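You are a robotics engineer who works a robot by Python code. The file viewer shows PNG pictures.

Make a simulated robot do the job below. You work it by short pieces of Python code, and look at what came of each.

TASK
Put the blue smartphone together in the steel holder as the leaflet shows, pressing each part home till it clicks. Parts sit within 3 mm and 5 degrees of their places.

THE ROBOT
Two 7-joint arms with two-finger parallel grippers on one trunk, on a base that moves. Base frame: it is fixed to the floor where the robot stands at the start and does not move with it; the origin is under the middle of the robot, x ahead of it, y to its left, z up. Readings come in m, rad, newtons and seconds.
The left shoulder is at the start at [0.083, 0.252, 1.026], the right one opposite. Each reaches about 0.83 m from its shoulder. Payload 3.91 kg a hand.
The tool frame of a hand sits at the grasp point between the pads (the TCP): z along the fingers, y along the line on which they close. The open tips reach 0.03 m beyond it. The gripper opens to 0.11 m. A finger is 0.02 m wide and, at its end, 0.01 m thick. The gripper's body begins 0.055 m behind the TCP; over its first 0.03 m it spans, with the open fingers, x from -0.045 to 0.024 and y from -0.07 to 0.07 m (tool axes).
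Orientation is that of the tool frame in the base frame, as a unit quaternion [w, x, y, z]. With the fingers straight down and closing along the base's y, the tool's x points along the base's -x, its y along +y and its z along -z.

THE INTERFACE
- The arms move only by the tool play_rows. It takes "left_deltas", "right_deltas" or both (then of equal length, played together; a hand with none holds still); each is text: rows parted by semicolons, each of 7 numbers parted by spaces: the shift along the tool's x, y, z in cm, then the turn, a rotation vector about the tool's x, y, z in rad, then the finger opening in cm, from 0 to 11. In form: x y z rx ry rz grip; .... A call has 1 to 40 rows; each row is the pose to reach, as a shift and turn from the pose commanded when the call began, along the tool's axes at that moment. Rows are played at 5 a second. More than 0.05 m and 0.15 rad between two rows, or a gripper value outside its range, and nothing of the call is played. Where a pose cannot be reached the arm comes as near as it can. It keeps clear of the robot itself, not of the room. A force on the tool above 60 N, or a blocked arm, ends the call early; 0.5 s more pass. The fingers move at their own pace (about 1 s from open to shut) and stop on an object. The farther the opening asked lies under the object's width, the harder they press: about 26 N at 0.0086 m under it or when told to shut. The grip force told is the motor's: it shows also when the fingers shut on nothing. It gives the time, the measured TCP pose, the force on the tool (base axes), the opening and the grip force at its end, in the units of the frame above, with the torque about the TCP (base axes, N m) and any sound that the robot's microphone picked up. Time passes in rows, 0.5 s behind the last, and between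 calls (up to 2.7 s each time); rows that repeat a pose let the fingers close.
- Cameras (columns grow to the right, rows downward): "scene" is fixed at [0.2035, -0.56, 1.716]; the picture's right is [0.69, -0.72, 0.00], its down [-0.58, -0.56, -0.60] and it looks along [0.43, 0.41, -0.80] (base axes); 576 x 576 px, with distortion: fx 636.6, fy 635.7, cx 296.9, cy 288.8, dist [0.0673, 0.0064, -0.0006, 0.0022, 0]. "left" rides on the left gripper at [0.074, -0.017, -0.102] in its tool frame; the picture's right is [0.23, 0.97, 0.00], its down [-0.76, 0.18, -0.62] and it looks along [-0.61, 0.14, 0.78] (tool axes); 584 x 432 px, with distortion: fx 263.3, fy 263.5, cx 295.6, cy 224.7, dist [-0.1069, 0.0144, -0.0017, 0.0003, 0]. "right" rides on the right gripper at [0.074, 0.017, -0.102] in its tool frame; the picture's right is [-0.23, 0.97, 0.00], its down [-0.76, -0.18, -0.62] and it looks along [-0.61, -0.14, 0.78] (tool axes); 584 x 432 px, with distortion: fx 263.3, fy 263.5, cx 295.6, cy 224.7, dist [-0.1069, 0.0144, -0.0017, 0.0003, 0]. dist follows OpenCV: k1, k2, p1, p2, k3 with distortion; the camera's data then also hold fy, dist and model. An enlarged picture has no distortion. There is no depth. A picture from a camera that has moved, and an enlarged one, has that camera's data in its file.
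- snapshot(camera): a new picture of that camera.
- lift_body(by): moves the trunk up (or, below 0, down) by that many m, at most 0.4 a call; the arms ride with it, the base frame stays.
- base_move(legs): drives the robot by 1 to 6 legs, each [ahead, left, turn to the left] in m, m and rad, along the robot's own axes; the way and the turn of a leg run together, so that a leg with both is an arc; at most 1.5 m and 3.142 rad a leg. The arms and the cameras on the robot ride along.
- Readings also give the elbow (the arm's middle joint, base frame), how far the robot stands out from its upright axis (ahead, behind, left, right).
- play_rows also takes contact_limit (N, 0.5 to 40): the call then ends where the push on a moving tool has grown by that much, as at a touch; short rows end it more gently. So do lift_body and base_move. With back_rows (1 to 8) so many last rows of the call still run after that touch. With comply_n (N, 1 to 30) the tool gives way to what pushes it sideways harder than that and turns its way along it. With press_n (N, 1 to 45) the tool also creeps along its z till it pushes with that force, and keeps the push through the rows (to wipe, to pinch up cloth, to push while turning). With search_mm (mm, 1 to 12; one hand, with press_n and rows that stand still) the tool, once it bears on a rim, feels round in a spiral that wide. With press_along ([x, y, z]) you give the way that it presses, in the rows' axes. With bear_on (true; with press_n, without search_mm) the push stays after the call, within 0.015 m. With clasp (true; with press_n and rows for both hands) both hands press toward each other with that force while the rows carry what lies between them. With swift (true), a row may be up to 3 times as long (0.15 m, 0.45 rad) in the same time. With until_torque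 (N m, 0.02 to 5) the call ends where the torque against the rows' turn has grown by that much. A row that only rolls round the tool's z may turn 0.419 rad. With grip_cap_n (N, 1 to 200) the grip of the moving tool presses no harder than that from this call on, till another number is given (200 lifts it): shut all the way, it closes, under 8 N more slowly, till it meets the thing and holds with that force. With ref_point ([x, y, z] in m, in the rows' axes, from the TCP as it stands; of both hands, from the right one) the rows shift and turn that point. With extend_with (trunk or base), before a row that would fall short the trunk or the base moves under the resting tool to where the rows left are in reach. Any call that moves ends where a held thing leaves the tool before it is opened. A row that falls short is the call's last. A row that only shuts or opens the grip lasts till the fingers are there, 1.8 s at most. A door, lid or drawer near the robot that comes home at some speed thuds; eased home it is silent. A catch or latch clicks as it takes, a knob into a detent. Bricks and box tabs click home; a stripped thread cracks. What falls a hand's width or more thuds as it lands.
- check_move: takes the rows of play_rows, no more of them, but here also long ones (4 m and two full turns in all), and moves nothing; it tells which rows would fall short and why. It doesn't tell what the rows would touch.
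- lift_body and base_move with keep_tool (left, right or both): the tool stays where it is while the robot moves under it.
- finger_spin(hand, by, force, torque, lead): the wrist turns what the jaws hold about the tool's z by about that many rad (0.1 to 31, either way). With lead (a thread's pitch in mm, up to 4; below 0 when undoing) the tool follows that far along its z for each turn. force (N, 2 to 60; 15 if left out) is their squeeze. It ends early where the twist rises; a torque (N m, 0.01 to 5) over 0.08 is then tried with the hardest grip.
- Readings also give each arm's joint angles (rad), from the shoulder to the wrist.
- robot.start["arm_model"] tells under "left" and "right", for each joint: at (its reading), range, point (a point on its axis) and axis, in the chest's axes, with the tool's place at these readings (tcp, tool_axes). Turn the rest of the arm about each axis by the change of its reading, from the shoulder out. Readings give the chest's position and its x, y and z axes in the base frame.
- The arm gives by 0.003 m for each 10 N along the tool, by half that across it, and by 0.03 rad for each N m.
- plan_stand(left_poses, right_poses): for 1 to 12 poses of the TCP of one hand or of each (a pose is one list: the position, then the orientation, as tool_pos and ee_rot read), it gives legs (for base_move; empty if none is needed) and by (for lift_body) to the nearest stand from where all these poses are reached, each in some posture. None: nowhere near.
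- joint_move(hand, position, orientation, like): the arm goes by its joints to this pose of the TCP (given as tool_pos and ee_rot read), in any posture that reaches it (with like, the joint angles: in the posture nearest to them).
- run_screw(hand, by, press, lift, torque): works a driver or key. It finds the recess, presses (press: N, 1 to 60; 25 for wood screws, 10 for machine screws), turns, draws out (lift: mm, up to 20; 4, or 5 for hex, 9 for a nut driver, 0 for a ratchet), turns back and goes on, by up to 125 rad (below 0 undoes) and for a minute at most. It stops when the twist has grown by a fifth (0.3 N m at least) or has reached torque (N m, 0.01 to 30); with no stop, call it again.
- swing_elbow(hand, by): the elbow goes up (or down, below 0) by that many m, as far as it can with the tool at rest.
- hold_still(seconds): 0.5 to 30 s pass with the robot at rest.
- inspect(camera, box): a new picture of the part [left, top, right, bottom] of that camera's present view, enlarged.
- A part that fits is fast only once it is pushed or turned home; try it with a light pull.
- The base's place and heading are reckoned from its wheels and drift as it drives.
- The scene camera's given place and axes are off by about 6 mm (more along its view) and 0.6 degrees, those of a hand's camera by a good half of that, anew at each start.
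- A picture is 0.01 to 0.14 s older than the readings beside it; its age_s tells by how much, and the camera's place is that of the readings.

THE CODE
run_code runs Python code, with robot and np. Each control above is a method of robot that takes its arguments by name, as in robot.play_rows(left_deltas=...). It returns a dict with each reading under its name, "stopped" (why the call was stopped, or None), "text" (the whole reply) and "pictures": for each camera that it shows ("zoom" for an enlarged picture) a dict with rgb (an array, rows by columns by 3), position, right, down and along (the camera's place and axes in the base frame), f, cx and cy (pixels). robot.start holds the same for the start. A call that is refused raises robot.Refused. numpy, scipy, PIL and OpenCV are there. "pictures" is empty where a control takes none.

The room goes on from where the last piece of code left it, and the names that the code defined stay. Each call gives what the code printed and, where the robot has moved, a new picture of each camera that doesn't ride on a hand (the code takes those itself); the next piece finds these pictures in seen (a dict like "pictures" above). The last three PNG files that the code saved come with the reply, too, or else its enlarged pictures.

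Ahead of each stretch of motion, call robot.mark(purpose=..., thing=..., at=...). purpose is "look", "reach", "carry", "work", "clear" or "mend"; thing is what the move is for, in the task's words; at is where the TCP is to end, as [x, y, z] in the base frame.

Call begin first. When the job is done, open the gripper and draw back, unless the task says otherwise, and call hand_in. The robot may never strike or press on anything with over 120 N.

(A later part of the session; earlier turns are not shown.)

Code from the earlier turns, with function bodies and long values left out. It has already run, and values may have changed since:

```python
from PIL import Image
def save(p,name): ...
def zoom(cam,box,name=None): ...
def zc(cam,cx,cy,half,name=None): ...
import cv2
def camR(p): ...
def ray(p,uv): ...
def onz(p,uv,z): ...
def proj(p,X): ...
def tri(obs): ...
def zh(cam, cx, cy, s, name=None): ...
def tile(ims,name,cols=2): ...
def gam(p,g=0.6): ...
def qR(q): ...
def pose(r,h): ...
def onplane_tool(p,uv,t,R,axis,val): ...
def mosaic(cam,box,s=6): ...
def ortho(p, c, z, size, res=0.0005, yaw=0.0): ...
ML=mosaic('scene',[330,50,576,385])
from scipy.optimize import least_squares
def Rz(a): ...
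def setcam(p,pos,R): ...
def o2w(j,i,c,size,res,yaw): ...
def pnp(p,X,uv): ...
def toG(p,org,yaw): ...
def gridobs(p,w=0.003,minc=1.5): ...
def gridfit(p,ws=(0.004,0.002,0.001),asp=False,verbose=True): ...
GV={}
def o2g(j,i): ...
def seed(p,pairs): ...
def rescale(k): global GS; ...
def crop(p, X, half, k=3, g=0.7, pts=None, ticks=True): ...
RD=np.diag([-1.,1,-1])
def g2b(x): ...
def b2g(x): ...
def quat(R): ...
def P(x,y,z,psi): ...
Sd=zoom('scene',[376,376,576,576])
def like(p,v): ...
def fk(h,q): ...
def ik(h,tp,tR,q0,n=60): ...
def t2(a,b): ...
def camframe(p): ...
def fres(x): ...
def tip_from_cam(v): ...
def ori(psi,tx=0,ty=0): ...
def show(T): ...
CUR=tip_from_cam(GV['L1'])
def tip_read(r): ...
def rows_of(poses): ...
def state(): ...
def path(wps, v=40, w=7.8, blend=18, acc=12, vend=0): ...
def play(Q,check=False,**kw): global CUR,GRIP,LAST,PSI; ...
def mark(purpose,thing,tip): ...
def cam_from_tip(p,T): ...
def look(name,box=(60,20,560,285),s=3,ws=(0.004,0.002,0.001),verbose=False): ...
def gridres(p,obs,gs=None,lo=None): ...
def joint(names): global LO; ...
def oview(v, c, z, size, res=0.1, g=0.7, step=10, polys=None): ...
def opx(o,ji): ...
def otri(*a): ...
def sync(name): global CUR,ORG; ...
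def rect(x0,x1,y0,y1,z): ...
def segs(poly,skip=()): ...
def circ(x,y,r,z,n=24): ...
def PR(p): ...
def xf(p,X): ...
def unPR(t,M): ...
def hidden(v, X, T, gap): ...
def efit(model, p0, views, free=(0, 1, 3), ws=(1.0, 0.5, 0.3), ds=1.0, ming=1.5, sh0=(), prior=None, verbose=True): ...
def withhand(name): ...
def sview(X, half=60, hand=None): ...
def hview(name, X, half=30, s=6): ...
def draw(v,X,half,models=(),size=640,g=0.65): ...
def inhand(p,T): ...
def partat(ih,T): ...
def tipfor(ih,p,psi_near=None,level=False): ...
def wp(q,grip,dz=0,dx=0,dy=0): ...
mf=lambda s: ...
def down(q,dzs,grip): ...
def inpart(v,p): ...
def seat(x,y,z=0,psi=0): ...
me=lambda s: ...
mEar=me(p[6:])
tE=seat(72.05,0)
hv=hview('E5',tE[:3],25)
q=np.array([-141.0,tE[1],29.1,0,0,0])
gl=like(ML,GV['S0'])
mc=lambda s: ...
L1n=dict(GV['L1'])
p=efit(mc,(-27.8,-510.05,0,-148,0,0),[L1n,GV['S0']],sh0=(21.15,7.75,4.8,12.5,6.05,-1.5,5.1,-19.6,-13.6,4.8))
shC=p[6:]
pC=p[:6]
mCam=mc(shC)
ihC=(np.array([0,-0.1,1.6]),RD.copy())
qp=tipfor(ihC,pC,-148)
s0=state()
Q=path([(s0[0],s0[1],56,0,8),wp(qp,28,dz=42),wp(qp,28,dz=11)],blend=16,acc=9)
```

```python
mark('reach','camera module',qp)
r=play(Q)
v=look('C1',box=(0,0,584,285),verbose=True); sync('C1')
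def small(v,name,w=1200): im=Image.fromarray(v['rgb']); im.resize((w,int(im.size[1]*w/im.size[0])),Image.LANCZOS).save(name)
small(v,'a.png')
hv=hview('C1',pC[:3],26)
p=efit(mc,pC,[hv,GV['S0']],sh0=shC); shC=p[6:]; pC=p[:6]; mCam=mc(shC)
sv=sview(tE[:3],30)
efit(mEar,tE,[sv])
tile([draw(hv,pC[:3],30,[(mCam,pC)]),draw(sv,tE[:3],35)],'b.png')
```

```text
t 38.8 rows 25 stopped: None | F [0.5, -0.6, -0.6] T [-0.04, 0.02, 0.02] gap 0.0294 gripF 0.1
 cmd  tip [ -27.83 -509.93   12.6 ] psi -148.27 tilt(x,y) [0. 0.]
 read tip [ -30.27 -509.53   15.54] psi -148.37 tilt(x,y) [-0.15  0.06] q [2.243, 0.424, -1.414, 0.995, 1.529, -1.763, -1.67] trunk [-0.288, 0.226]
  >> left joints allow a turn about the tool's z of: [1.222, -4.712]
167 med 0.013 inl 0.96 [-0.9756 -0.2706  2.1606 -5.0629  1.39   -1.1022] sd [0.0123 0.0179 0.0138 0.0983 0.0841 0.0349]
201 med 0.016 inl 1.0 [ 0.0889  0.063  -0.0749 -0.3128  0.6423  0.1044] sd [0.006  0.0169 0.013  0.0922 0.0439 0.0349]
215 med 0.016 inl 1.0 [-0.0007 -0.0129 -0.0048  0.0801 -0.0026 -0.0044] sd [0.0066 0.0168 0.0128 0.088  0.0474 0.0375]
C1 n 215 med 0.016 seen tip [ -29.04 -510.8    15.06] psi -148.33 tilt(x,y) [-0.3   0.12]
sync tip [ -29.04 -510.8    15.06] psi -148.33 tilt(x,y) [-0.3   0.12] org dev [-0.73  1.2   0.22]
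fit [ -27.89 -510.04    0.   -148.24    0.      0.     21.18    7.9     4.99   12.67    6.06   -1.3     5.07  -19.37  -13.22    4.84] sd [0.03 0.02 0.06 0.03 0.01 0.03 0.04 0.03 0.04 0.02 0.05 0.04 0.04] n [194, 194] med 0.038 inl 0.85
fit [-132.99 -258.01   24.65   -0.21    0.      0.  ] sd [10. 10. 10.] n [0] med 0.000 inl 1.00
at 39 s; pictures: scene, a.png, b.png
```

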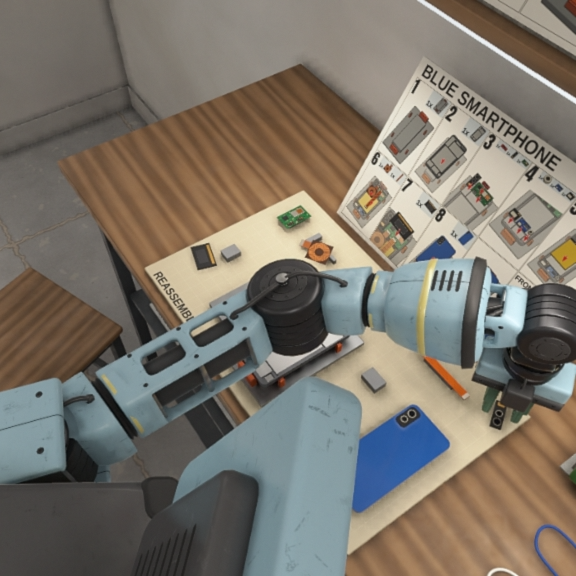

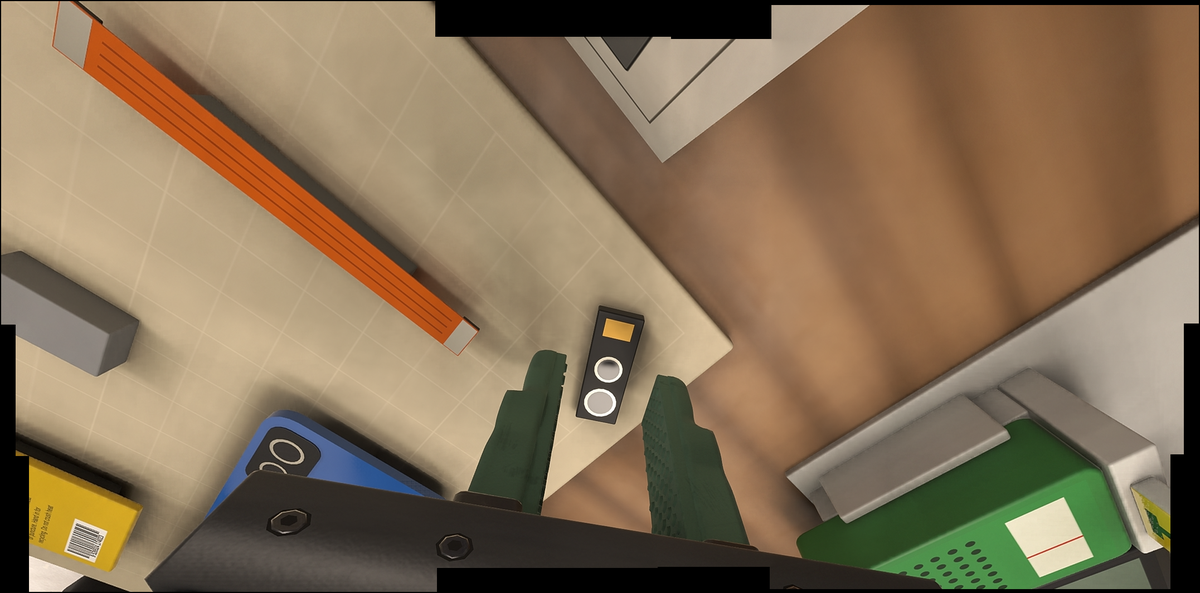

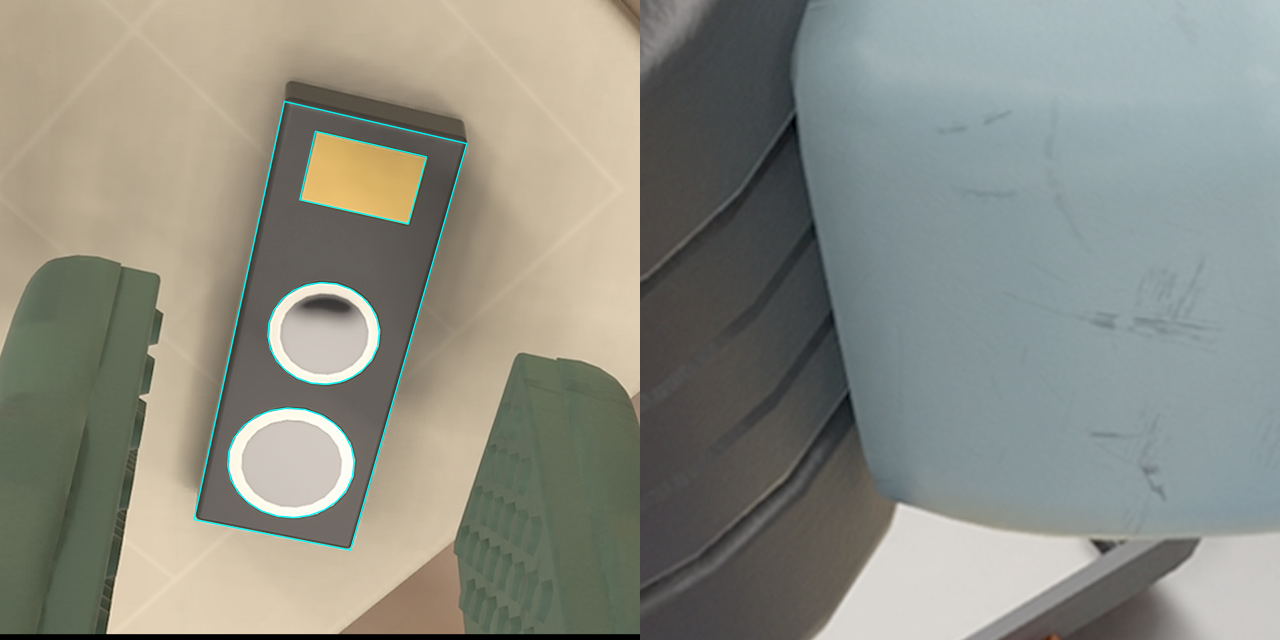

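```python
qp=tipfor(ihC,pC,-148)
r=play(down(qp,(10,4,0),28))
v=look('C2',box=(0,0,420,285)); sync('C2')
small(v,'a.png',700)
```

```text
t 39.7 rows 3 stopped: None | F [0.8, 0.1, 0.3] T [0.01, -0.01, 0.01] gap 0.0294 gripF 0.1
 cmd  tip [ -27.84 -510.12    1.6 ] psi -148.24 tilt(x,y) [0. 0.]
 read tip [ -28.01 -510.42    0.08] psi -148.37 tilt(x,y) [ 0.23 -0.28] q [2.22, 0.428, -1.419, 1.005, 1.511, -1.742, -1.667] trunk [-0.288, 0.226]
  >> left joints allow a turn about the tool's z of: [1.222, -4.712]
C2 n 189 med 0.014 seen tip [ -27.25 -510.16    0.5 ] psi -148.26 tilt(x,y) [ 0.1  -0.21]
sync tip [ -27.25 -510.16    0.5 ] psi -148.26 tilt(x,y) [ 0.1  -0.21] org dev [-0.59 -0.12 -0.28]
at 40 s; pictures: scene, a.png
```

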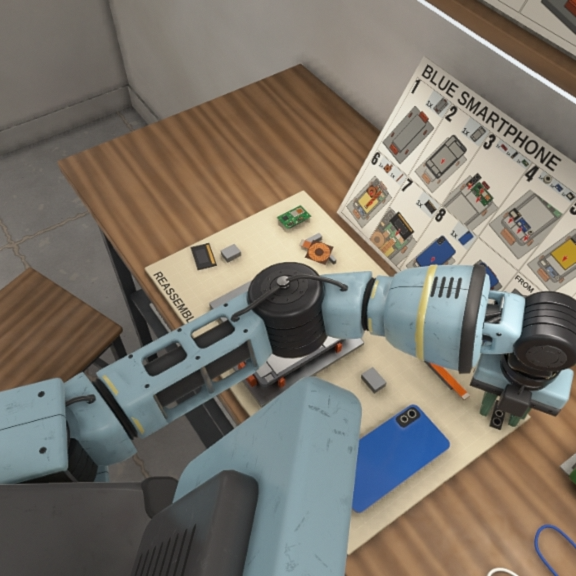

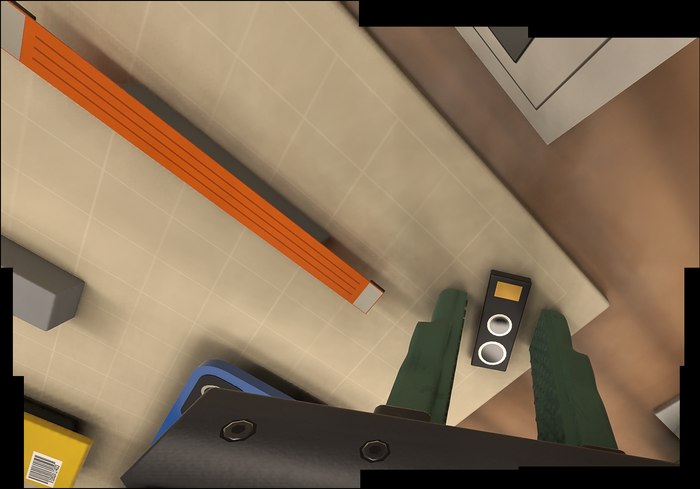

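```python
s0=state(); q=s0[:6].copy(); q[2]=1.6
r=play([np.r_[q,22],np.r_[q,0]])
v=look('C3',box=(0,0,420,285)); sync('C3')
hv=hview('C3',pC[:3],26)
def centred(p):
    a,b=inhand(p,CUR); return partat((np.array([a[0],-0.1,a[2]]),b),CUR)
sv=sview(pC[:3],30,'C3')
p=efit(mCam,centred(pC),[hv,sv],free=range(6)); ih=inhand(p,CUR); print(ih)
tile([draw(hv,pC[:3],30,[(mCam,p)]),draw(sv,pC[:3],30,[(mCam,p)])],'b.png')
```

```text
t 41.0 rows 2 stopped: None | F [0.3, 0.7, -0.2] T [0.01, 0.0, 0.02] gap 0.0153 gripF 10.2
 cmd  tip [ -27.25 -510.16    1.6 ] psi -148.26 tilt(x,y) [ 0.1  -0.21]
 read tip [ -27.36 -509.58    2.12] psi -148.37 tilt(x,y) [ 0.23 -0.28] q [2.222, 0.428, -1.417, 1.004, 1.511, -1.745, -1.667] trunk [-0.288, 0.226]
  >> left joints allow a turn about the tool's z of: [1.222, -4.712]
C3 n 196 med 0.015 seen tip [ -27.39 -509.97    1.1 ] psi -148.23 tilt(x,y) [ 0.11 -0.22]
sync tip [ -27.39 -509.97    1.1 ] psi -148.23 tilt(x,y) [ 0.11 -0.22] org dev [0.12 0.19 0.84]
fit [ -27.85 -510.09    0.27 -148.37   -0.08   -0.22] sd [0.04 0.04 0.04 0.08 0.4  0.31] n [123, 67] med 0.038 inl 0.96
(array([-0.4496, -0.1412,  0.8339]), array([[-1.    , -0.0024,  0.0016],
       [-0.0024,  1.    , -0.0028],
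       [-0.0016, -0.0028, -1.    ]]))
at 41 s; pictures: scene, b.png
```

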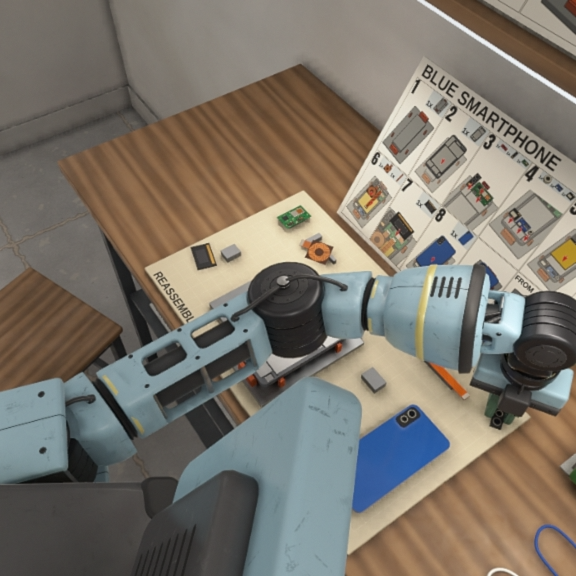

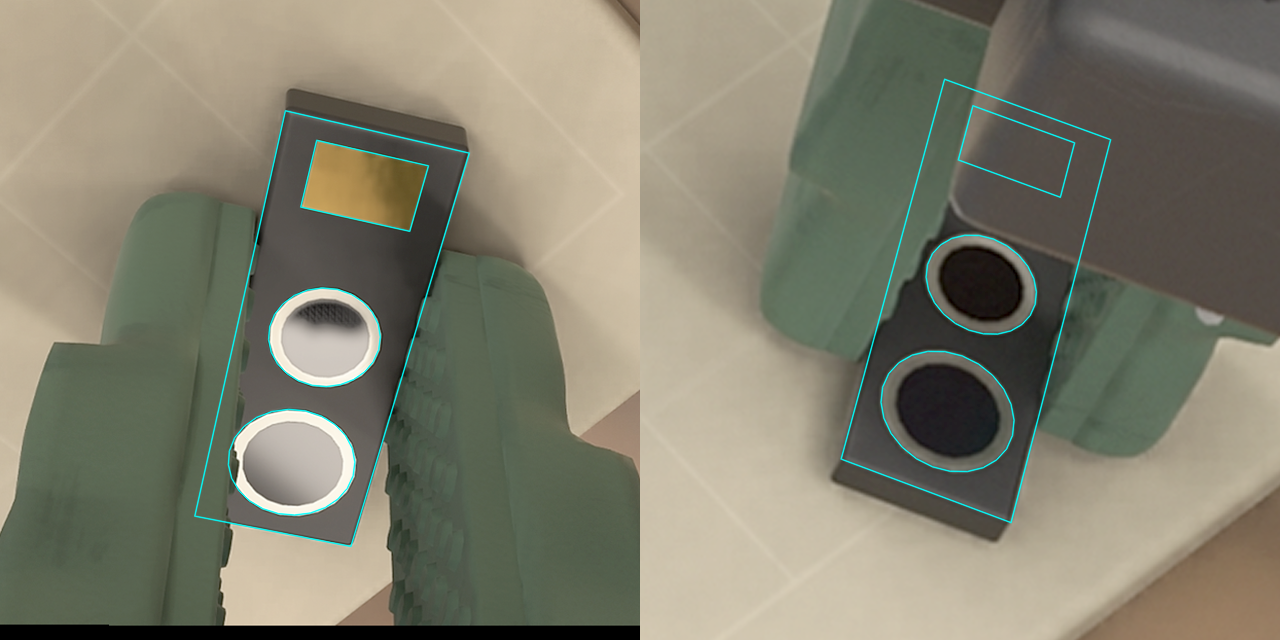

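```python
tC=seat(54.3,27.1); q=tipfor(ih,tC,0); s0=state(); print(q)
mark('carry','camera module',q)
Q=path([wp(s0,0,dz=42),wp(q,0,dz=24),wp(q,0,dz=9.5)],blend=14,acc=6,v=36)
r=play(Q)
FULL=(0,0,584,285)
v=look('C4',box=FULL); sync('C4')
pp=partat(ih,CUR); hv=hview('C4',pp[:3],34); sv=sview(pp[:3],30,'C4')
p=efit(mCam,pp,[hv,sv],free=range(6)); print(inhand(p,CUR),tC)
print('ear',tE); efit(mEar,tE,[hv,sv],free=(0,1,2,3))
tile([draw(hv,pp[:3],34,[(mCam,p)]),draw(sv,pp[:3],40,[(mCam,p)])],'b.png')
```

```text
[-151.0891 -230.7051   25.4843   -0.0713   -0.1605    0.0947]
t 46.7 rows 27 stopped: None | F [0.0, -0.2, 0.3] T [0.0, 0.05, 0.02] gap 0.0153 gripF 9.7
 cmd  tip [-151.09 -230.71   34.98] psi -0.07 tilt(x,y) [-0.16  0.09]
 read tip [-150.49 -230.05   35.34] psi -0.58 tilt(x,y) [0. 0.] q [2.21, 1.33, -1.302, 1.845, 1.667, -1.866, 0.867] trunk [-0.288, 0.226]
  >> left joints allow a turn about the tool's z of: [3.84, -2.094]
C4 n 535 med 0.014 seen tip [-150.2  -230.6    35.78] psi -0.50 tilt(x,y) [ 0.08 -0.06]
sync tip [-150.2  -230.6    35.78] psi -0.50 tilt(x,y) [ 0.08 -0.06] org dev [-0.22  0.59 -0.61]
fit [-149.61 -230.66   34.8    -0.43    0.23   -0.22] sd [0.07 0.04 0.11 0.08 0.53 0.14] n [123, 63] med 0.029 inl 0.91
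(array([-0.5846, -0.0648,  0.9784]), array([[-1.    ,  0.0011,  0.0027],
       [ 0.0011,  1.    , -0.0026],
       [-0.0027, -0.0026, -1.    ]])) [-150.641  -230.8492   24.65     -0.21      0.        0.    ]
ear [-132.9905 -258.0141   24.65     -0.21      0.        0.    ]
fit [-133.07 -257.97   24.67    0.8     0.      0.  ] sd [0.06 0.05 0.12 0.38] n [26, 71] med 0.048 inl 0.82
at 47 s; pictures: scene, b.png
```

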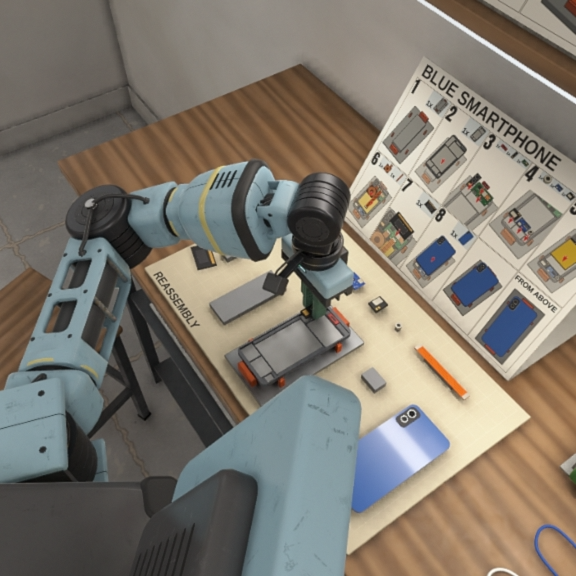

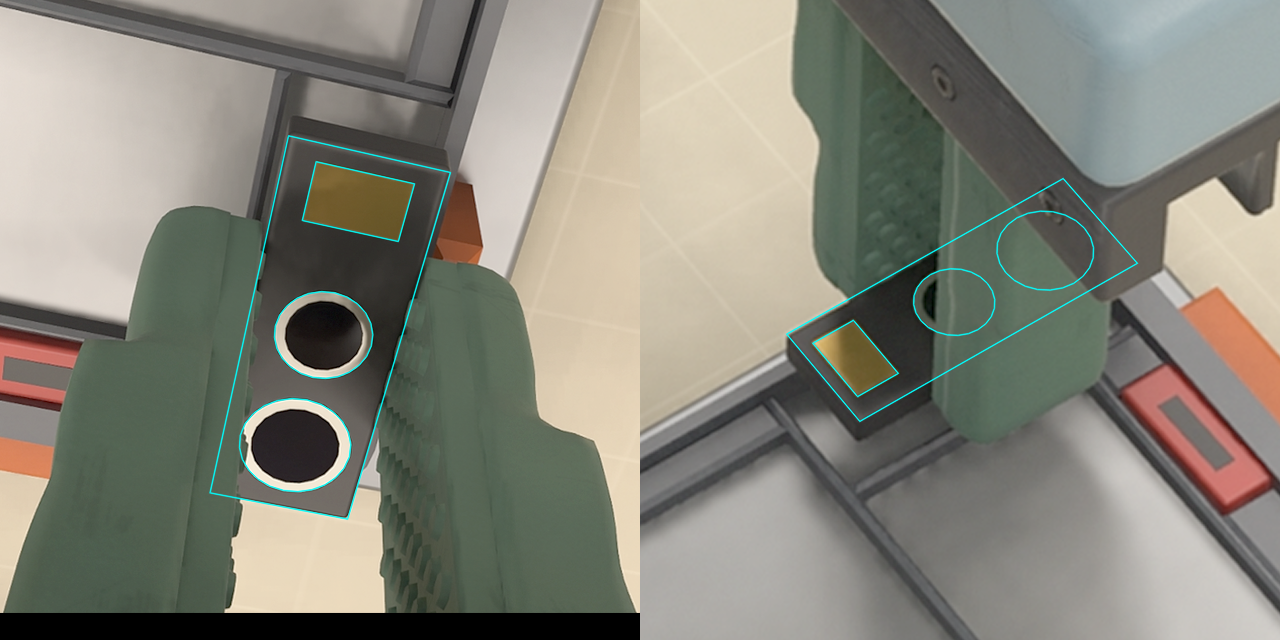

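```python
ih=inhand(p,CUR)
def aim(p,t,z,k=0.7):
    s0=state(); q=s0[:6].copy(); q[:2]+=k*(np.array(t[:2])-p[:2]); q[3]+=(t[3]-p[3]+180)%360-180; q[2]=z; return q
q=aim(p,tC,30.5,0.65)
r=play(down(q,(3.2,1,0),0))
v=look('C5',box=FULL); sync('C5'); print(partat(ih,CUR),tC)
pp=partat(ih,CUR); hv=hview('C5',pp[:3],30); p=efit(mCam,pp,[hv])
tile([draw(hv,pp[:3],30,[(mCam,p)])],'b.png',1)
```

```text
t 47.7 rows 3 stopped: None | F [0.3, -0.6, 1.3] T [-0.01, 0.0, -0.01] gap 0.0153 gripF 10.4
 cmd  tip [-150.87 -230.72   30.5 ] psi -0.27 tilt(x,y) [ 0.08 -0.06]
 read tip [-150.2  -230.2    30.27] psi -0.11 tilt(x,y) [0. 0.] q [2.199, 1.333, -1.306, 1.852, 1.662, -1.854, 0.878] trunk [-0.288, 0.226]
  >> left joints allow a turn about the tool's z of: [3.84, -2.094]
C5 n 529 med 0.016 seen tip [-150.59 -230.42   30.3 ] psi -0.05 tilt(x,y) [ 0.07 -0.05]
sync tip [-150.59 -230.42   30.3 ] psi -0.05 tilt(x,y) [ 0.07 -0.05] org dev [ 0.47 -0.04  0.13]
[-150.0019 -230.484    29.3215    0.0148    0.2255   -0.2065] [-150.641  -230.8492   24.65     -0.21      0.        0.    ]
fit [-150.01 -230.49   29.32   -0.02    0.23   -0.21] sd [0.02 0.02 0.09] n [120] med 0.026 inl 0.94
at 48 s; pictures: scene, b.png
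```

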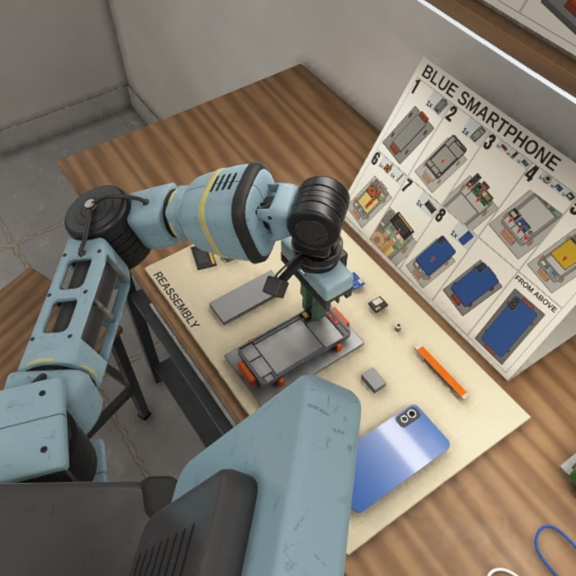

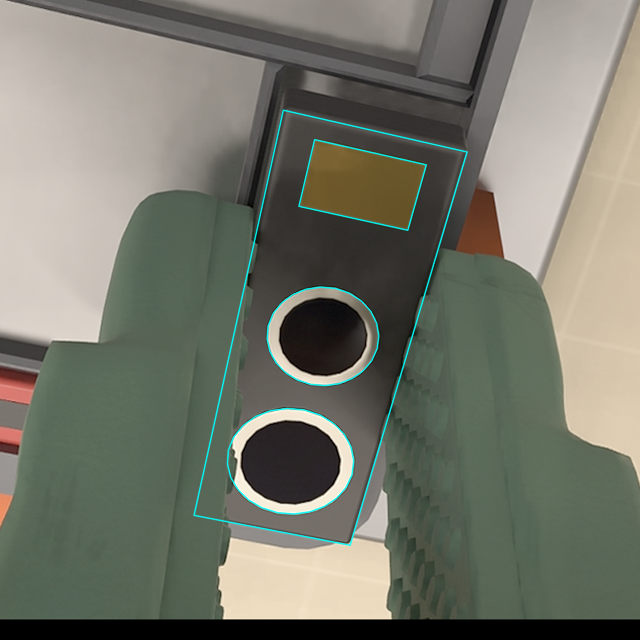

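```python
q=aim(p,tC,30.35,0.7)
r=play([np.r_[q,0],np.r_[q,21]])
v=look('C6',box=FULL); sync('C6')
hv=hview('C6',tC[:3],30); sv=sview(tC[:3],30,'C6'); p=efit(mCam,tC+[0,0,1,0,0,0],[hv,sv],free=range(6)); print(tC)
tile([draw(hv,tC[:3],30,[(mCam,p)]),draw(sv,tC[:3],35)],'b.png')
```

```text
t 48.8 rows 2 stopped: None | F [-0.1, 0.1, 0.9] T [-0.03, 0.03, 0.0] gap 0.0205 gripF 0.0
 cmd  tip [-151.03 -230.67   30.35] psi -0.24 tilt(x,y) [ 0.07 -0.05]
 read tip [-150.22 -230.32   30.32] psi -0.11 tilt(x,y) [0.11 0.01] q [2.199, 1.333, -1.306, 1.852, 1.662, -1.854, 0.878] trunk [-0.288, 0.226]
  >> left joints allow a turn about the tool's z of: [3.84, -2.094]
C6 n 528 med 0.016 seen tip [-150.91 -230.54   29.92] psi -0.04 tilt(x,y) [ 0.14 -0.06]
sync tip [-150.91 -230.54   29.92] psi -0.04 tilt(x,y) [ 0.14 -0.06] org dev [ 0.72 -0.06  0.3 ]
fit [-150.39 -230.61   25.74    0.05    0.91   -0.22] sd [0.05 0.04 0.08 0.12 0.29 0.15] n [148, 79] med 0.046 inl 0.80
[-150.641  -230.8492   24.65     -0.21      0.        0.    ]
at 49 s; pictures: scene, b.png
```

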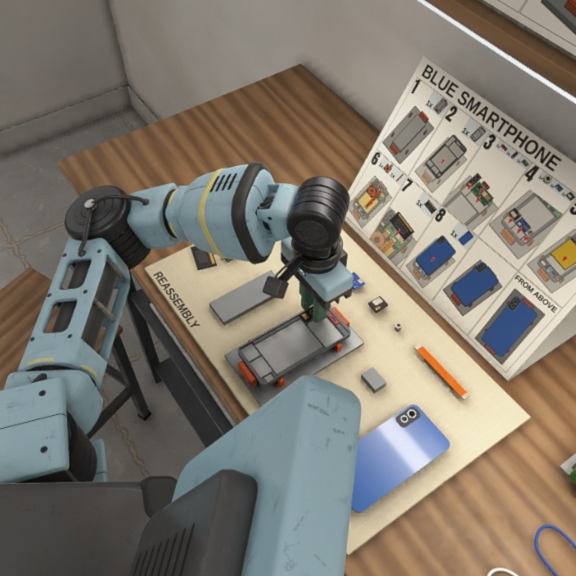

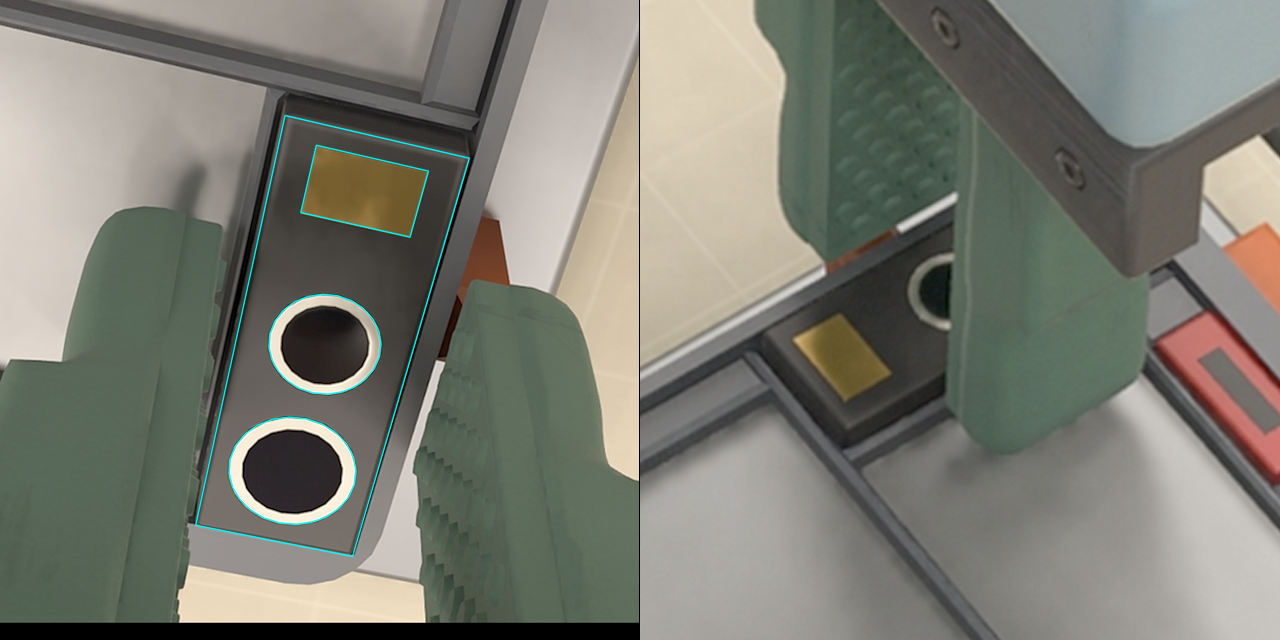

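```python
q=seat(54.3,25.0,5.1); mark('work','camera module',q)
s0=state()
Q=np.vstack([np.r_[s0[:2],33.3,s0[3:6],21],down(q,(3.5,),10),down(q,(2,0,-2,-3.6),0)])
r=play(Q)
v=look('C7',box=FULL)
oa=oview(GV['S0'],(-48,-31),11,(46,64),0.0625,step=5); ob=oview(GV['E1'],(-48,-31),11,(46,64),0.0625,step=5)
tile([oa,ob],'a.png')
```

```text
t 50.2 rows 6 stopped: None | F [0.1, 0.5, 6.8] T [0.06, -0.02, -0.01] gap 0.0 gripF 20.3
 cmd  tip [-150.65 -232.95   26.15] psi -0.21 tilt(x,y) [0. 0.]
 read tip [-149.57 -233.06   29.83] psi -0.58 tilt(x,y) [-0.23 -0.02] q [2.192, 1.332, -1.3, 1.852, 1.663, -1.85, 0.874] trunk [-0.288, 0.226]
  >> left joints allow a turn about the tool's z of: [3.84, -2.094]
  >> heard: snap
C7 n 543 med 0.016 seen tip [-151.08 -232.74   29.47] psi -0.45 tilt(x,y) [-0.14 -0.02]
at 50 s; pictures: scene, a.png
```

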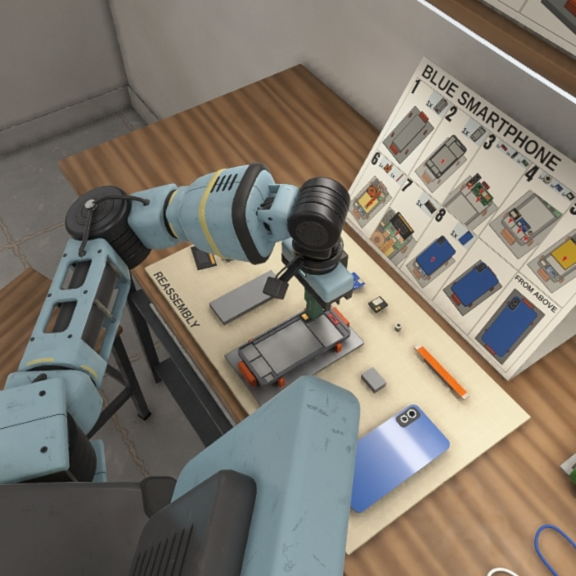

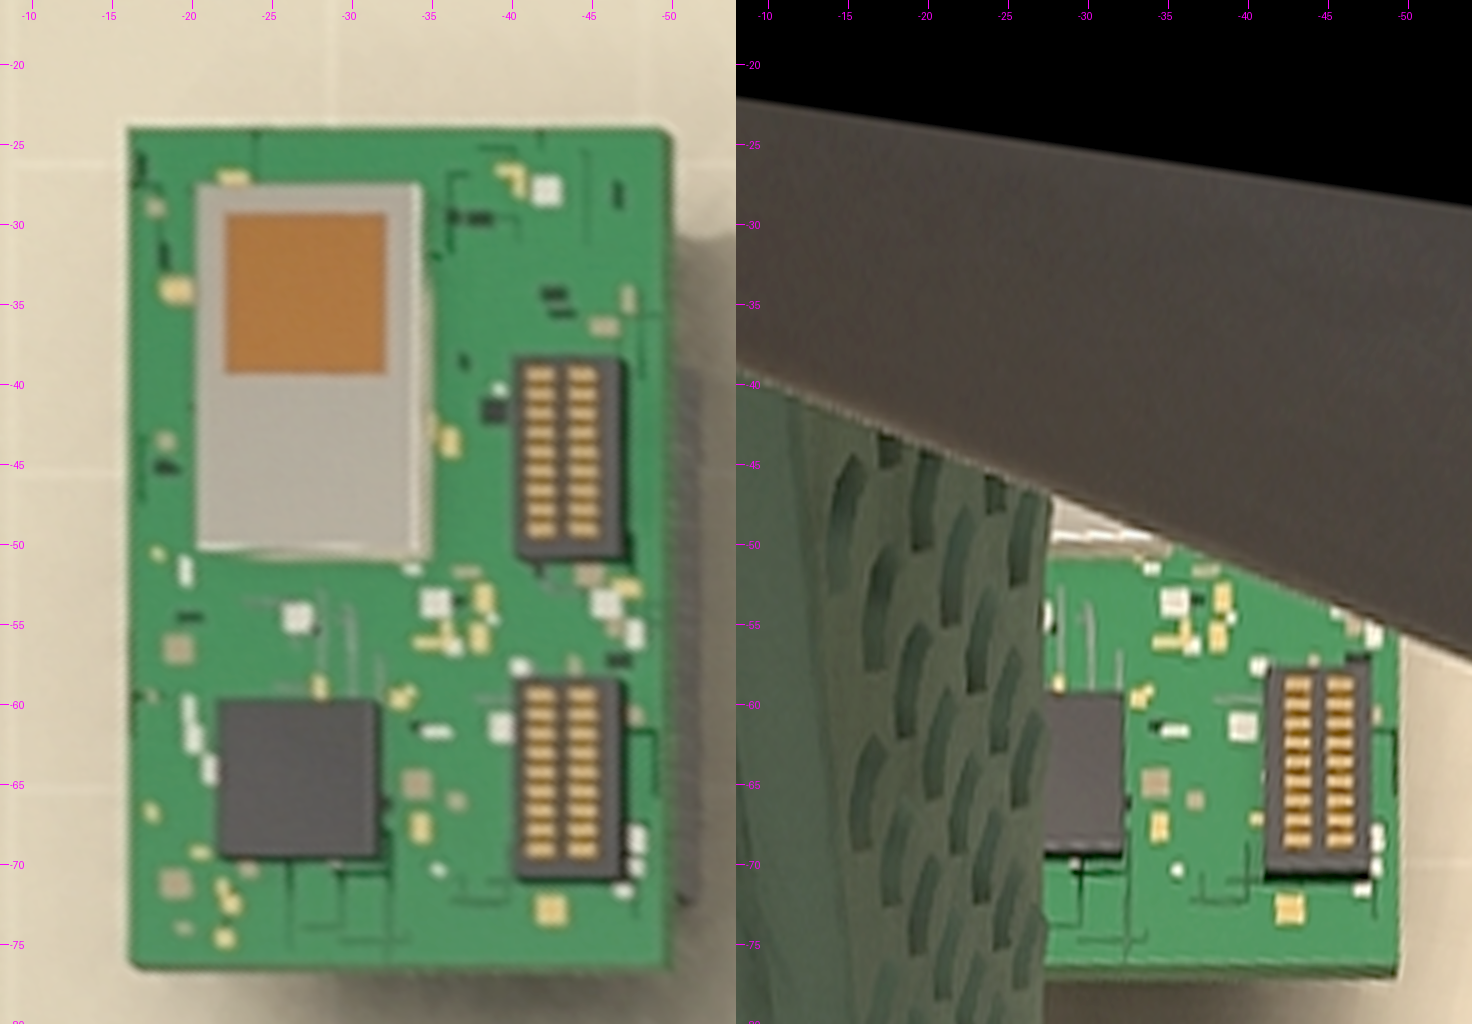

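```python
mb=lambda s:segs(rect(-s[0],s[0],-s[1],s[1],1))+segs(rect(s[2]-s[3],s[2]+s[3],s[4]-s[5],s[4]+s[5],s[6]))+segs(rect(s[2]-s[3],s[2]+s[3],s[7]-s[5],s[7]+s[5],s[6]))+segs(rect(s[8]-5,s[8]+5,s[9]-5,s[9]+5,s[10]))+segs(rect(s[11]-5,s[11]+5,s[12]-5,s[12]+5,s[13]))
shB=(16.55,26.15,-11.3,3.3,14.5,6.2,2.0,-5.5,5.7,14.7,1.7,4.8,-15.2,2.2)
pB=np.array([-50.05,-32.7,10,90,0,0])
ihB=(np.array([0,-0.1,-1.0]),RD@Rz(np.pi/2)); qp=tipfor(ihB,pB,0); s0=state(); print(qp)
mark('reach','main board',qp)
Q=path([(s0[0],s0[1],52,0,10),wp(qp,46,dz=36),wp(qp,46,dz=10)],blend=16,acc=7); r=play(Q)
v=look('B1',box=FULL); sync('B1'); small(v,'a.png')
hv=hview('B1',pB[:3],32)
p=efit(mb,pB,[hv,GV['S0']],free=(0,1,2,3),sh0=shB,ws=(0.6,0.4,0.25)); shB=p[6:]; pB=p[:6]; mBoard=mb(shB)
tile([draw(hv,pB[:3],34,[(mBoard,pB)]),draw(GV['S0'],pB[:3],34,[(mBoard,pB)])],'b.png')
```

```text
[-50.05 -32.6    9.     0.     0.     0.  ]
t 53.1 rows 13 stopped: None | F [0.6, -0.1, -0.6] T [0.01, 0.01, 0.0] gap 0.0451 gripF 0.1
 cmd  tip [-50.05 -32.6   19.  ] psi 0.00 tilt(x,y) [0. 0.]
 read tip [-48.8  -32.21  19.03] psi -0.35 tilt(x,y) [-0.37  0.19] q [2.227, 1.281, -1.347, 1.038, 1.445, -1.826, 0.087] trunk [-0.288, 0.226]
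  >> left joints allow a turn about the tool's z of: [2.967, -2.793]
B1 n 213 med 0.013 seen tip [-49.62 -32.79  18.57] psi -0.17 tilt(x,y) [-0.2   0.19]
sync tip [-49.62 -32.79  18.57] psi -0.17 tilt(x,y) [-0.2   0.19] org dev [0.67 0.45 0.39]
fit [-50.07 -32.65   9.97  89.98   0.     0.    16.73  26.22 -11.51   3.32  15.25   6.57   2.21  -4.77   5.48  15.06   2.04   4.43 -14.9    2.52] sd [0.03 0.01 0.03 0.04 0.01 0.03 0.03 0.02 0.07 0.04 0.06 0.06 0.05 0.08 0.14 0.05 0.06 0.09] n [322, 321] med 0.029 inl 0.84
at 53 s; pictures: scene, a.png, b.png
```

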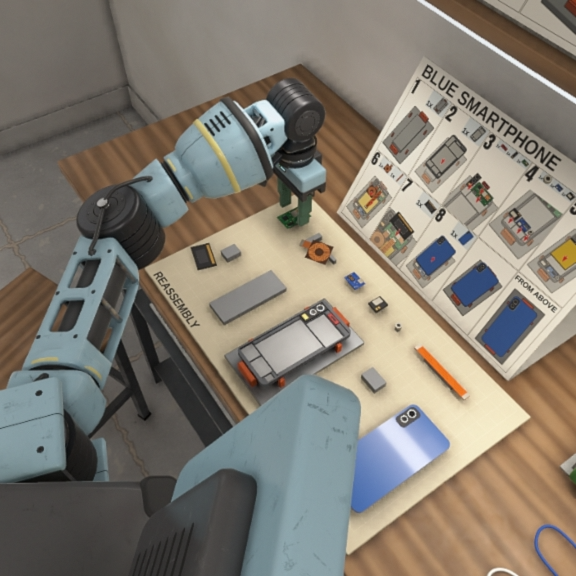

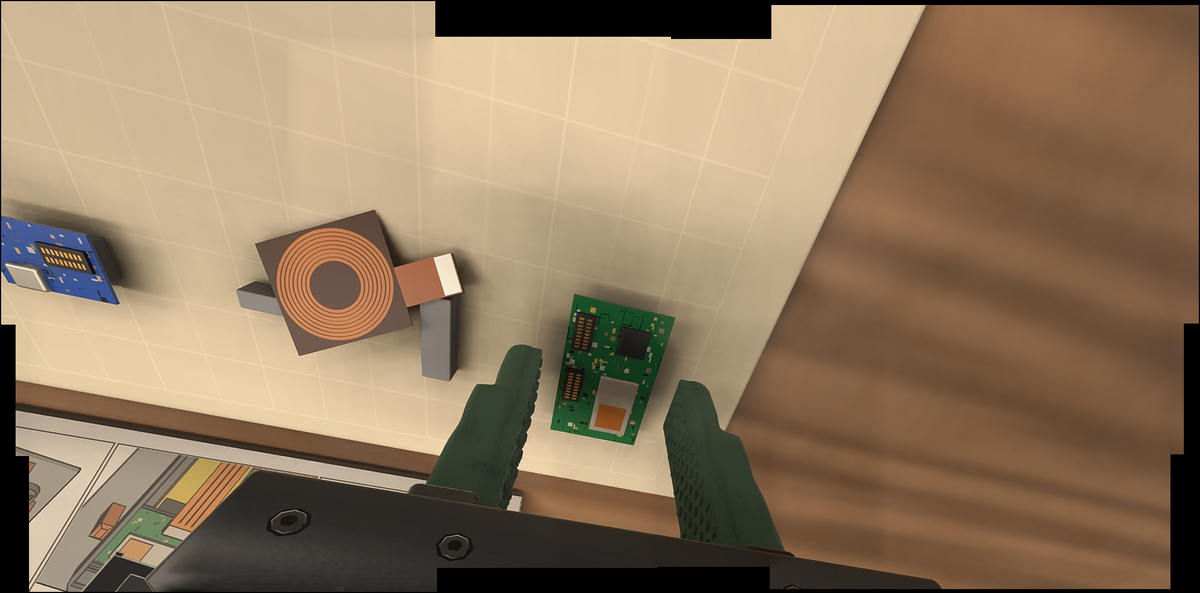

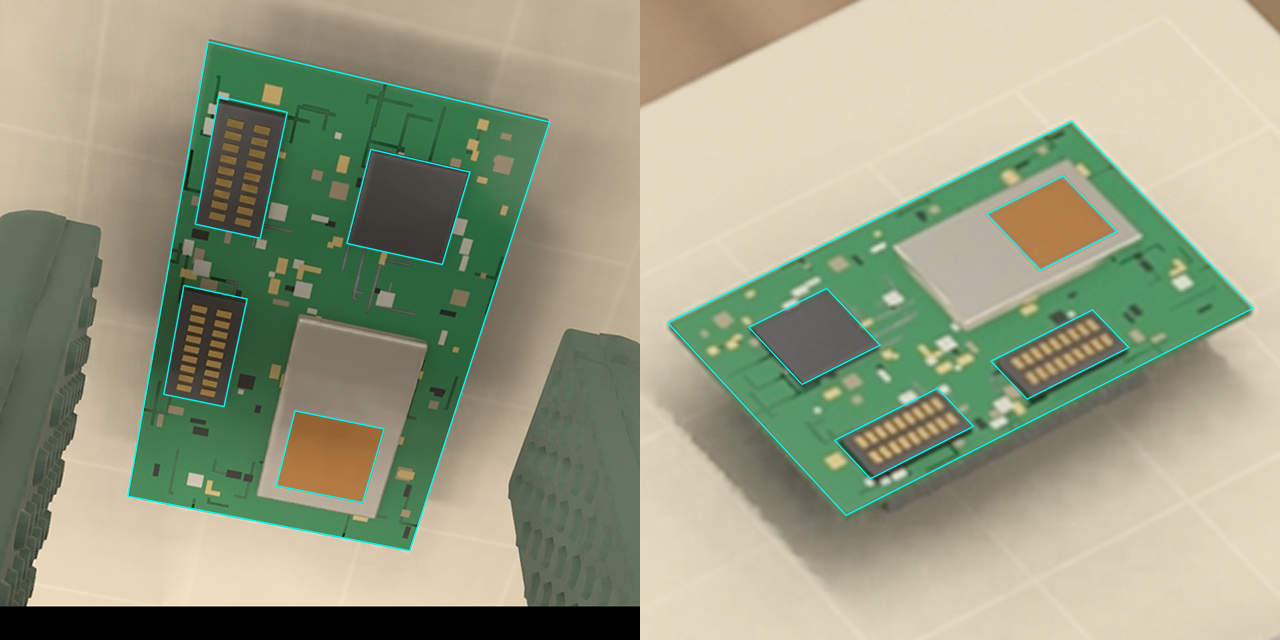

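```python
HCoil=hview('B1',(-60,-113,10),38); HBlue=hview('B1',(-50,-208,11),20)
qp=tipfor(ihB,pB,0)
Q=down(qp,(7,2.5,0),46); Q=np.vstack([Q,np.r_[Q[-1,:6],0]])
r=play(Q)
v=look('B2',box=FULL); sync('B2')
hv=hview('B2',pB[:3],32); sv=sview(pB[:3],30,'B2')
p=efit(mBoard,centred(pB),[hv,sv],free=range(6)); ih=inhand(p,CUR); print(ih)
tile([draw(hv,pB[:3],34,[(mBoard,p)]),draw(sv,pB[:3],34,[(mBoard,p)])],'b.png')
```

```text
t 55.1 rows 4 stopped: None | F [-0.5, -0.4, -0.7] T [0.02, 0.0, 0.01] gap 0.0328 gripF 9.8
 cmd  tip [-50.07 -32.55   8.97] psi -0.02 tilt(x,y) [0. 0.]
 read tip [-49.23 -31.82   8.56] psi -0.11 tilt(x,y) [ 0.13 -0.1 ] q [2.199, 1.297, -1.347, 1.068, 1.452, -1.798, 0.101] trunk [-0.288, 0.226]
  >> left joints allow a turn about the tool's z of: [2.967, -2.793]
B2 n 205 med 0.012 seen tip [-50.89 -32.33   8.21] psi -0.10 tilt(x,y) [ 0.16 -0.09]
sync tip [-50.89 -32.33   8.21] psi -0.10 tilt(x,y) [ 0.16 -0.09] org dev [1.3  0.04 0.19]
fit [-50.3  -32.4   10.14  89.94   0.31  -0.64] sd [0.04 0.02 0.05 0.05 0.15 0.08] n [261, 132] med 0.055 inl 0.73
(array([-0.5873, -0.0683, -1.925 ]), array([[ 0.0007,  1.    ,  0.0096],
       [ 1.    , -0.0007, -0.0026],
       [-0.0026,  0.0096, -1.    ]]))
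at 55 s; pictures: scene, b.png
```

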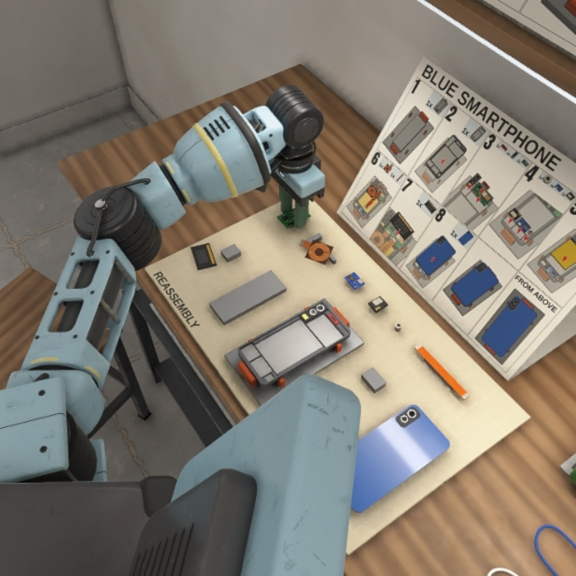

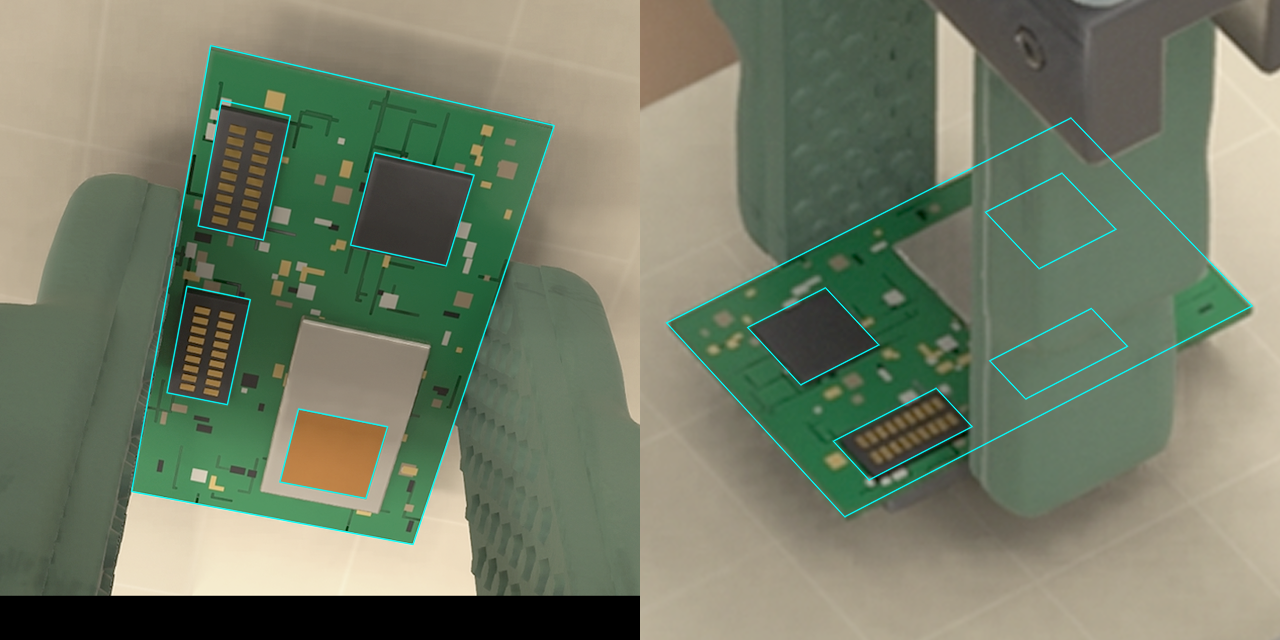

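```python
def patch(v,p,c,h,res=0.08):
    n=int(round(h/res)); g=np.arange(-n,n+1)*res; X=np.stack(np.meshgrid(g+c[0],g+c[1],[c[2]],indexing='ij'),-1).reshape(-1,3)
    uv=proj(v,xf(p,X)/1000).astype(np.float32).reshape(2*n+1,2*n+1,2)
    return cv2.remap(np.asarray(v['rgb']),uv[...,0],uv[...,1],cv2.INTER_CUBIC).astype(np.float32).mean(2)
def template(v,p,hx,hy,z,holes=(),h=1.3):
    R=max(hx,hy); im=patch(v,p,(0,0,z),R); n=im.shape[0]//2; g=np.arange(-n,n+1)*0.08; U,V=np.meshgrid(g,g,indexing='ij')
    m=(abs(U)<hx-h)&(abs(V)<hy-h)
    for a,b,c,d in holes: m&=~((U>a-h-.5)&(U<b+h+.5)&(V>c-h-.5)&(V<d+h+.5))
    f=cv2.goodFeaturesToTrack(im,80,0.04,14,mask=m.astype(np.uint8),blockSize=15).reshape(-1,2)
    return [((g[int(i)],g[int(j)],z),patch(v,p,(g[int(i)],g[int(j)],z),h),h) for j,i in f]
def tfit(tm,p0,views,free=range(6),ws=(1.0,0.4)):
    p=np.array(p0,float); free=list(free); pin=p.copy()
    for w in ws:
        O=[]
        for v in views:
            A=[];B=[]
            for c,t,h in tm:
                if 'hand' in v and hidden(v,xf(p,np.array(c)+rect(-1,1,-1,1,0)),*v['hand']).any(): continue
                m=cv2.matchTemplate(patch(v,p,c,h+w),t,cv2.TM_CCOEFF_NORMED); i,j=np.unravel_index(m.argmax(),m.shape)
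                if m[i,j]<0.8 or min(i,j)<1 or max(i,j)>m.shape[0]-2: continue
                di=0.5*(m[i-1,j]-m[i+1,j])/(m[i-1,j]-2*m[i,j]+m[i+1,j]); dj=0.5*(m[i,j-1]-m[i,j+1])/(m[i,j-1]-2*m[i,j]+m[i,j+1]); n=m.shape[0]//2
                A.append(c); B.append(proj(v,xf(p,np.array(c)+[(i+di-n)*.08,(j+dj-n)*.08,0])/1000))
            if A: O.append((v,np.array(A),np.array(B),v['f']/((p[:3]-v['position']*1000)@v['along'])))
        def f(x):
            q=p.copy();q[free]=x
            return np.concatenate([((proj(v,xf(q,A)/1000)-B)/sc).ravel() for v,A,B,sc in O]+[(x-pin[free])*0.01])
        s=least_squares(f,p[free],loss='cauchy',f_scale=0.06); p[free]=s.x
    print('tfit',p.round(2),'sd',(np.sqrt(np.diag(np.linalg.pinv(s.jac.T@s.jac)))*0.03).round(2),'n',[len(o[1]) for o in O],'med %.3f'%np.median(abs(s.fun)))
    return p
tB_=template(GV['S0'],pB,16.5,26,1,[(-14.8,-8,8,20.5),(-14.8,-8,-12,0.5),(0.5,10.5,10,20),(-2.5,11.5,-22,1)])
tfit(tB_,pB,[GV['B1'],GV['S0']])
p=tfit(tB_,p,[hv,sv]); ih=inhand(p,CUR); print(ih)
tB=seat(49.75,-8.75); q=tipfor(ih,tB,-90); s0=state(); print(q)
mark('carry','main board',q)
Q=path([wp(s0,0,dz=36),wp(q,0,dz=27),wp(q,0,dz=12)],blend=14,acc=6,v=36); r=play(Q)
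v=look('B3',box=FULL); sync('B3')
pp=partat(ih,CUR); hv=hview('B3',pp[:3],34); sv=sview(pp[:3],30,'B3')
p=tfit(tB_,pp,[hv,sv]); print(inhand(p,CUR),tB)
tile([draw(hv,pp[:3],38,[(mBoard,p)]),draw(sv,pp[:3],45,[(mBoard,p)])],'b.png')
```

```text
tfit [-50.21 -32.86  10.22  89.96  -0.03   0.03] sd [0.01 0.01 0.01 0.01 0.03 0.02] n [57, 58] med 0.007
tfit [-50.16 -32.52  10.14  89.93   0.19  -0.13] sd [0.01 0.01 0.01 0.02 0.05 0.04] n [57, 27] med 0.020
(array([-0.7337, -0.1798, -1.9308]), array([[ 0.0005,  1.    ,  0.0007],
       [ 1.    , -0.0005, -0.0006],
       [-0.0006,  0.0007, -1.    ]]))
[-155.1407 -265.948    22.7196  -90.2367    0.0406    0.0334]
t 59.2 rows 19 stopped: None | F [-0.1, -0.3, 0.4] T [0.01, 0.01, -0.02] gap 0.0328 gripF 9.8
 cmd  tip [-155.14 -265.95   34.72] psi -90.24 tilt(x,y) [0.04 0.03]
 read tip [-154.11 -266.66   36.5 ] psi -90.61 tilt(x,y) [0.15 0.18] q [2.25, 1.258, -1.344, 1.871, 1.691, -1.855, -0.599] trunk [-0.288, 0.226]
  >> left joints allow a turn about the tool's z of: [2.269, -3.491]
B3 n 292 med 0.021 seen tip [-154.93 -267.05   36.8 ] psi -90.36 tilt(x,y) [-0.11  0.11]
sync tip [-154.93 -267.05   36.8 ] psi -90.36 tilt(x,y) [-0.11  0.11] org dev [ 0.64  0.14 -0.17]
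tfit [-155.13 -267.83   38.63   -0.36   -0.07    0.04] sd [0.01 0.01 0.01 0.02 0.05 0.05] n [55, 17] med 0.021
(array([-0.7862, -0.1963, -1.8321]), array([[ 0.    ,  1.    , -0.0006],
       [ 1.    , -0.    , -0.0013],
       [-0.0013, -0.0006, -1.    ]])) [-155.3224 -266.6823   24.65     -0.21      0.        0.    ]
at 59 s; pictures: scene, b.png
```

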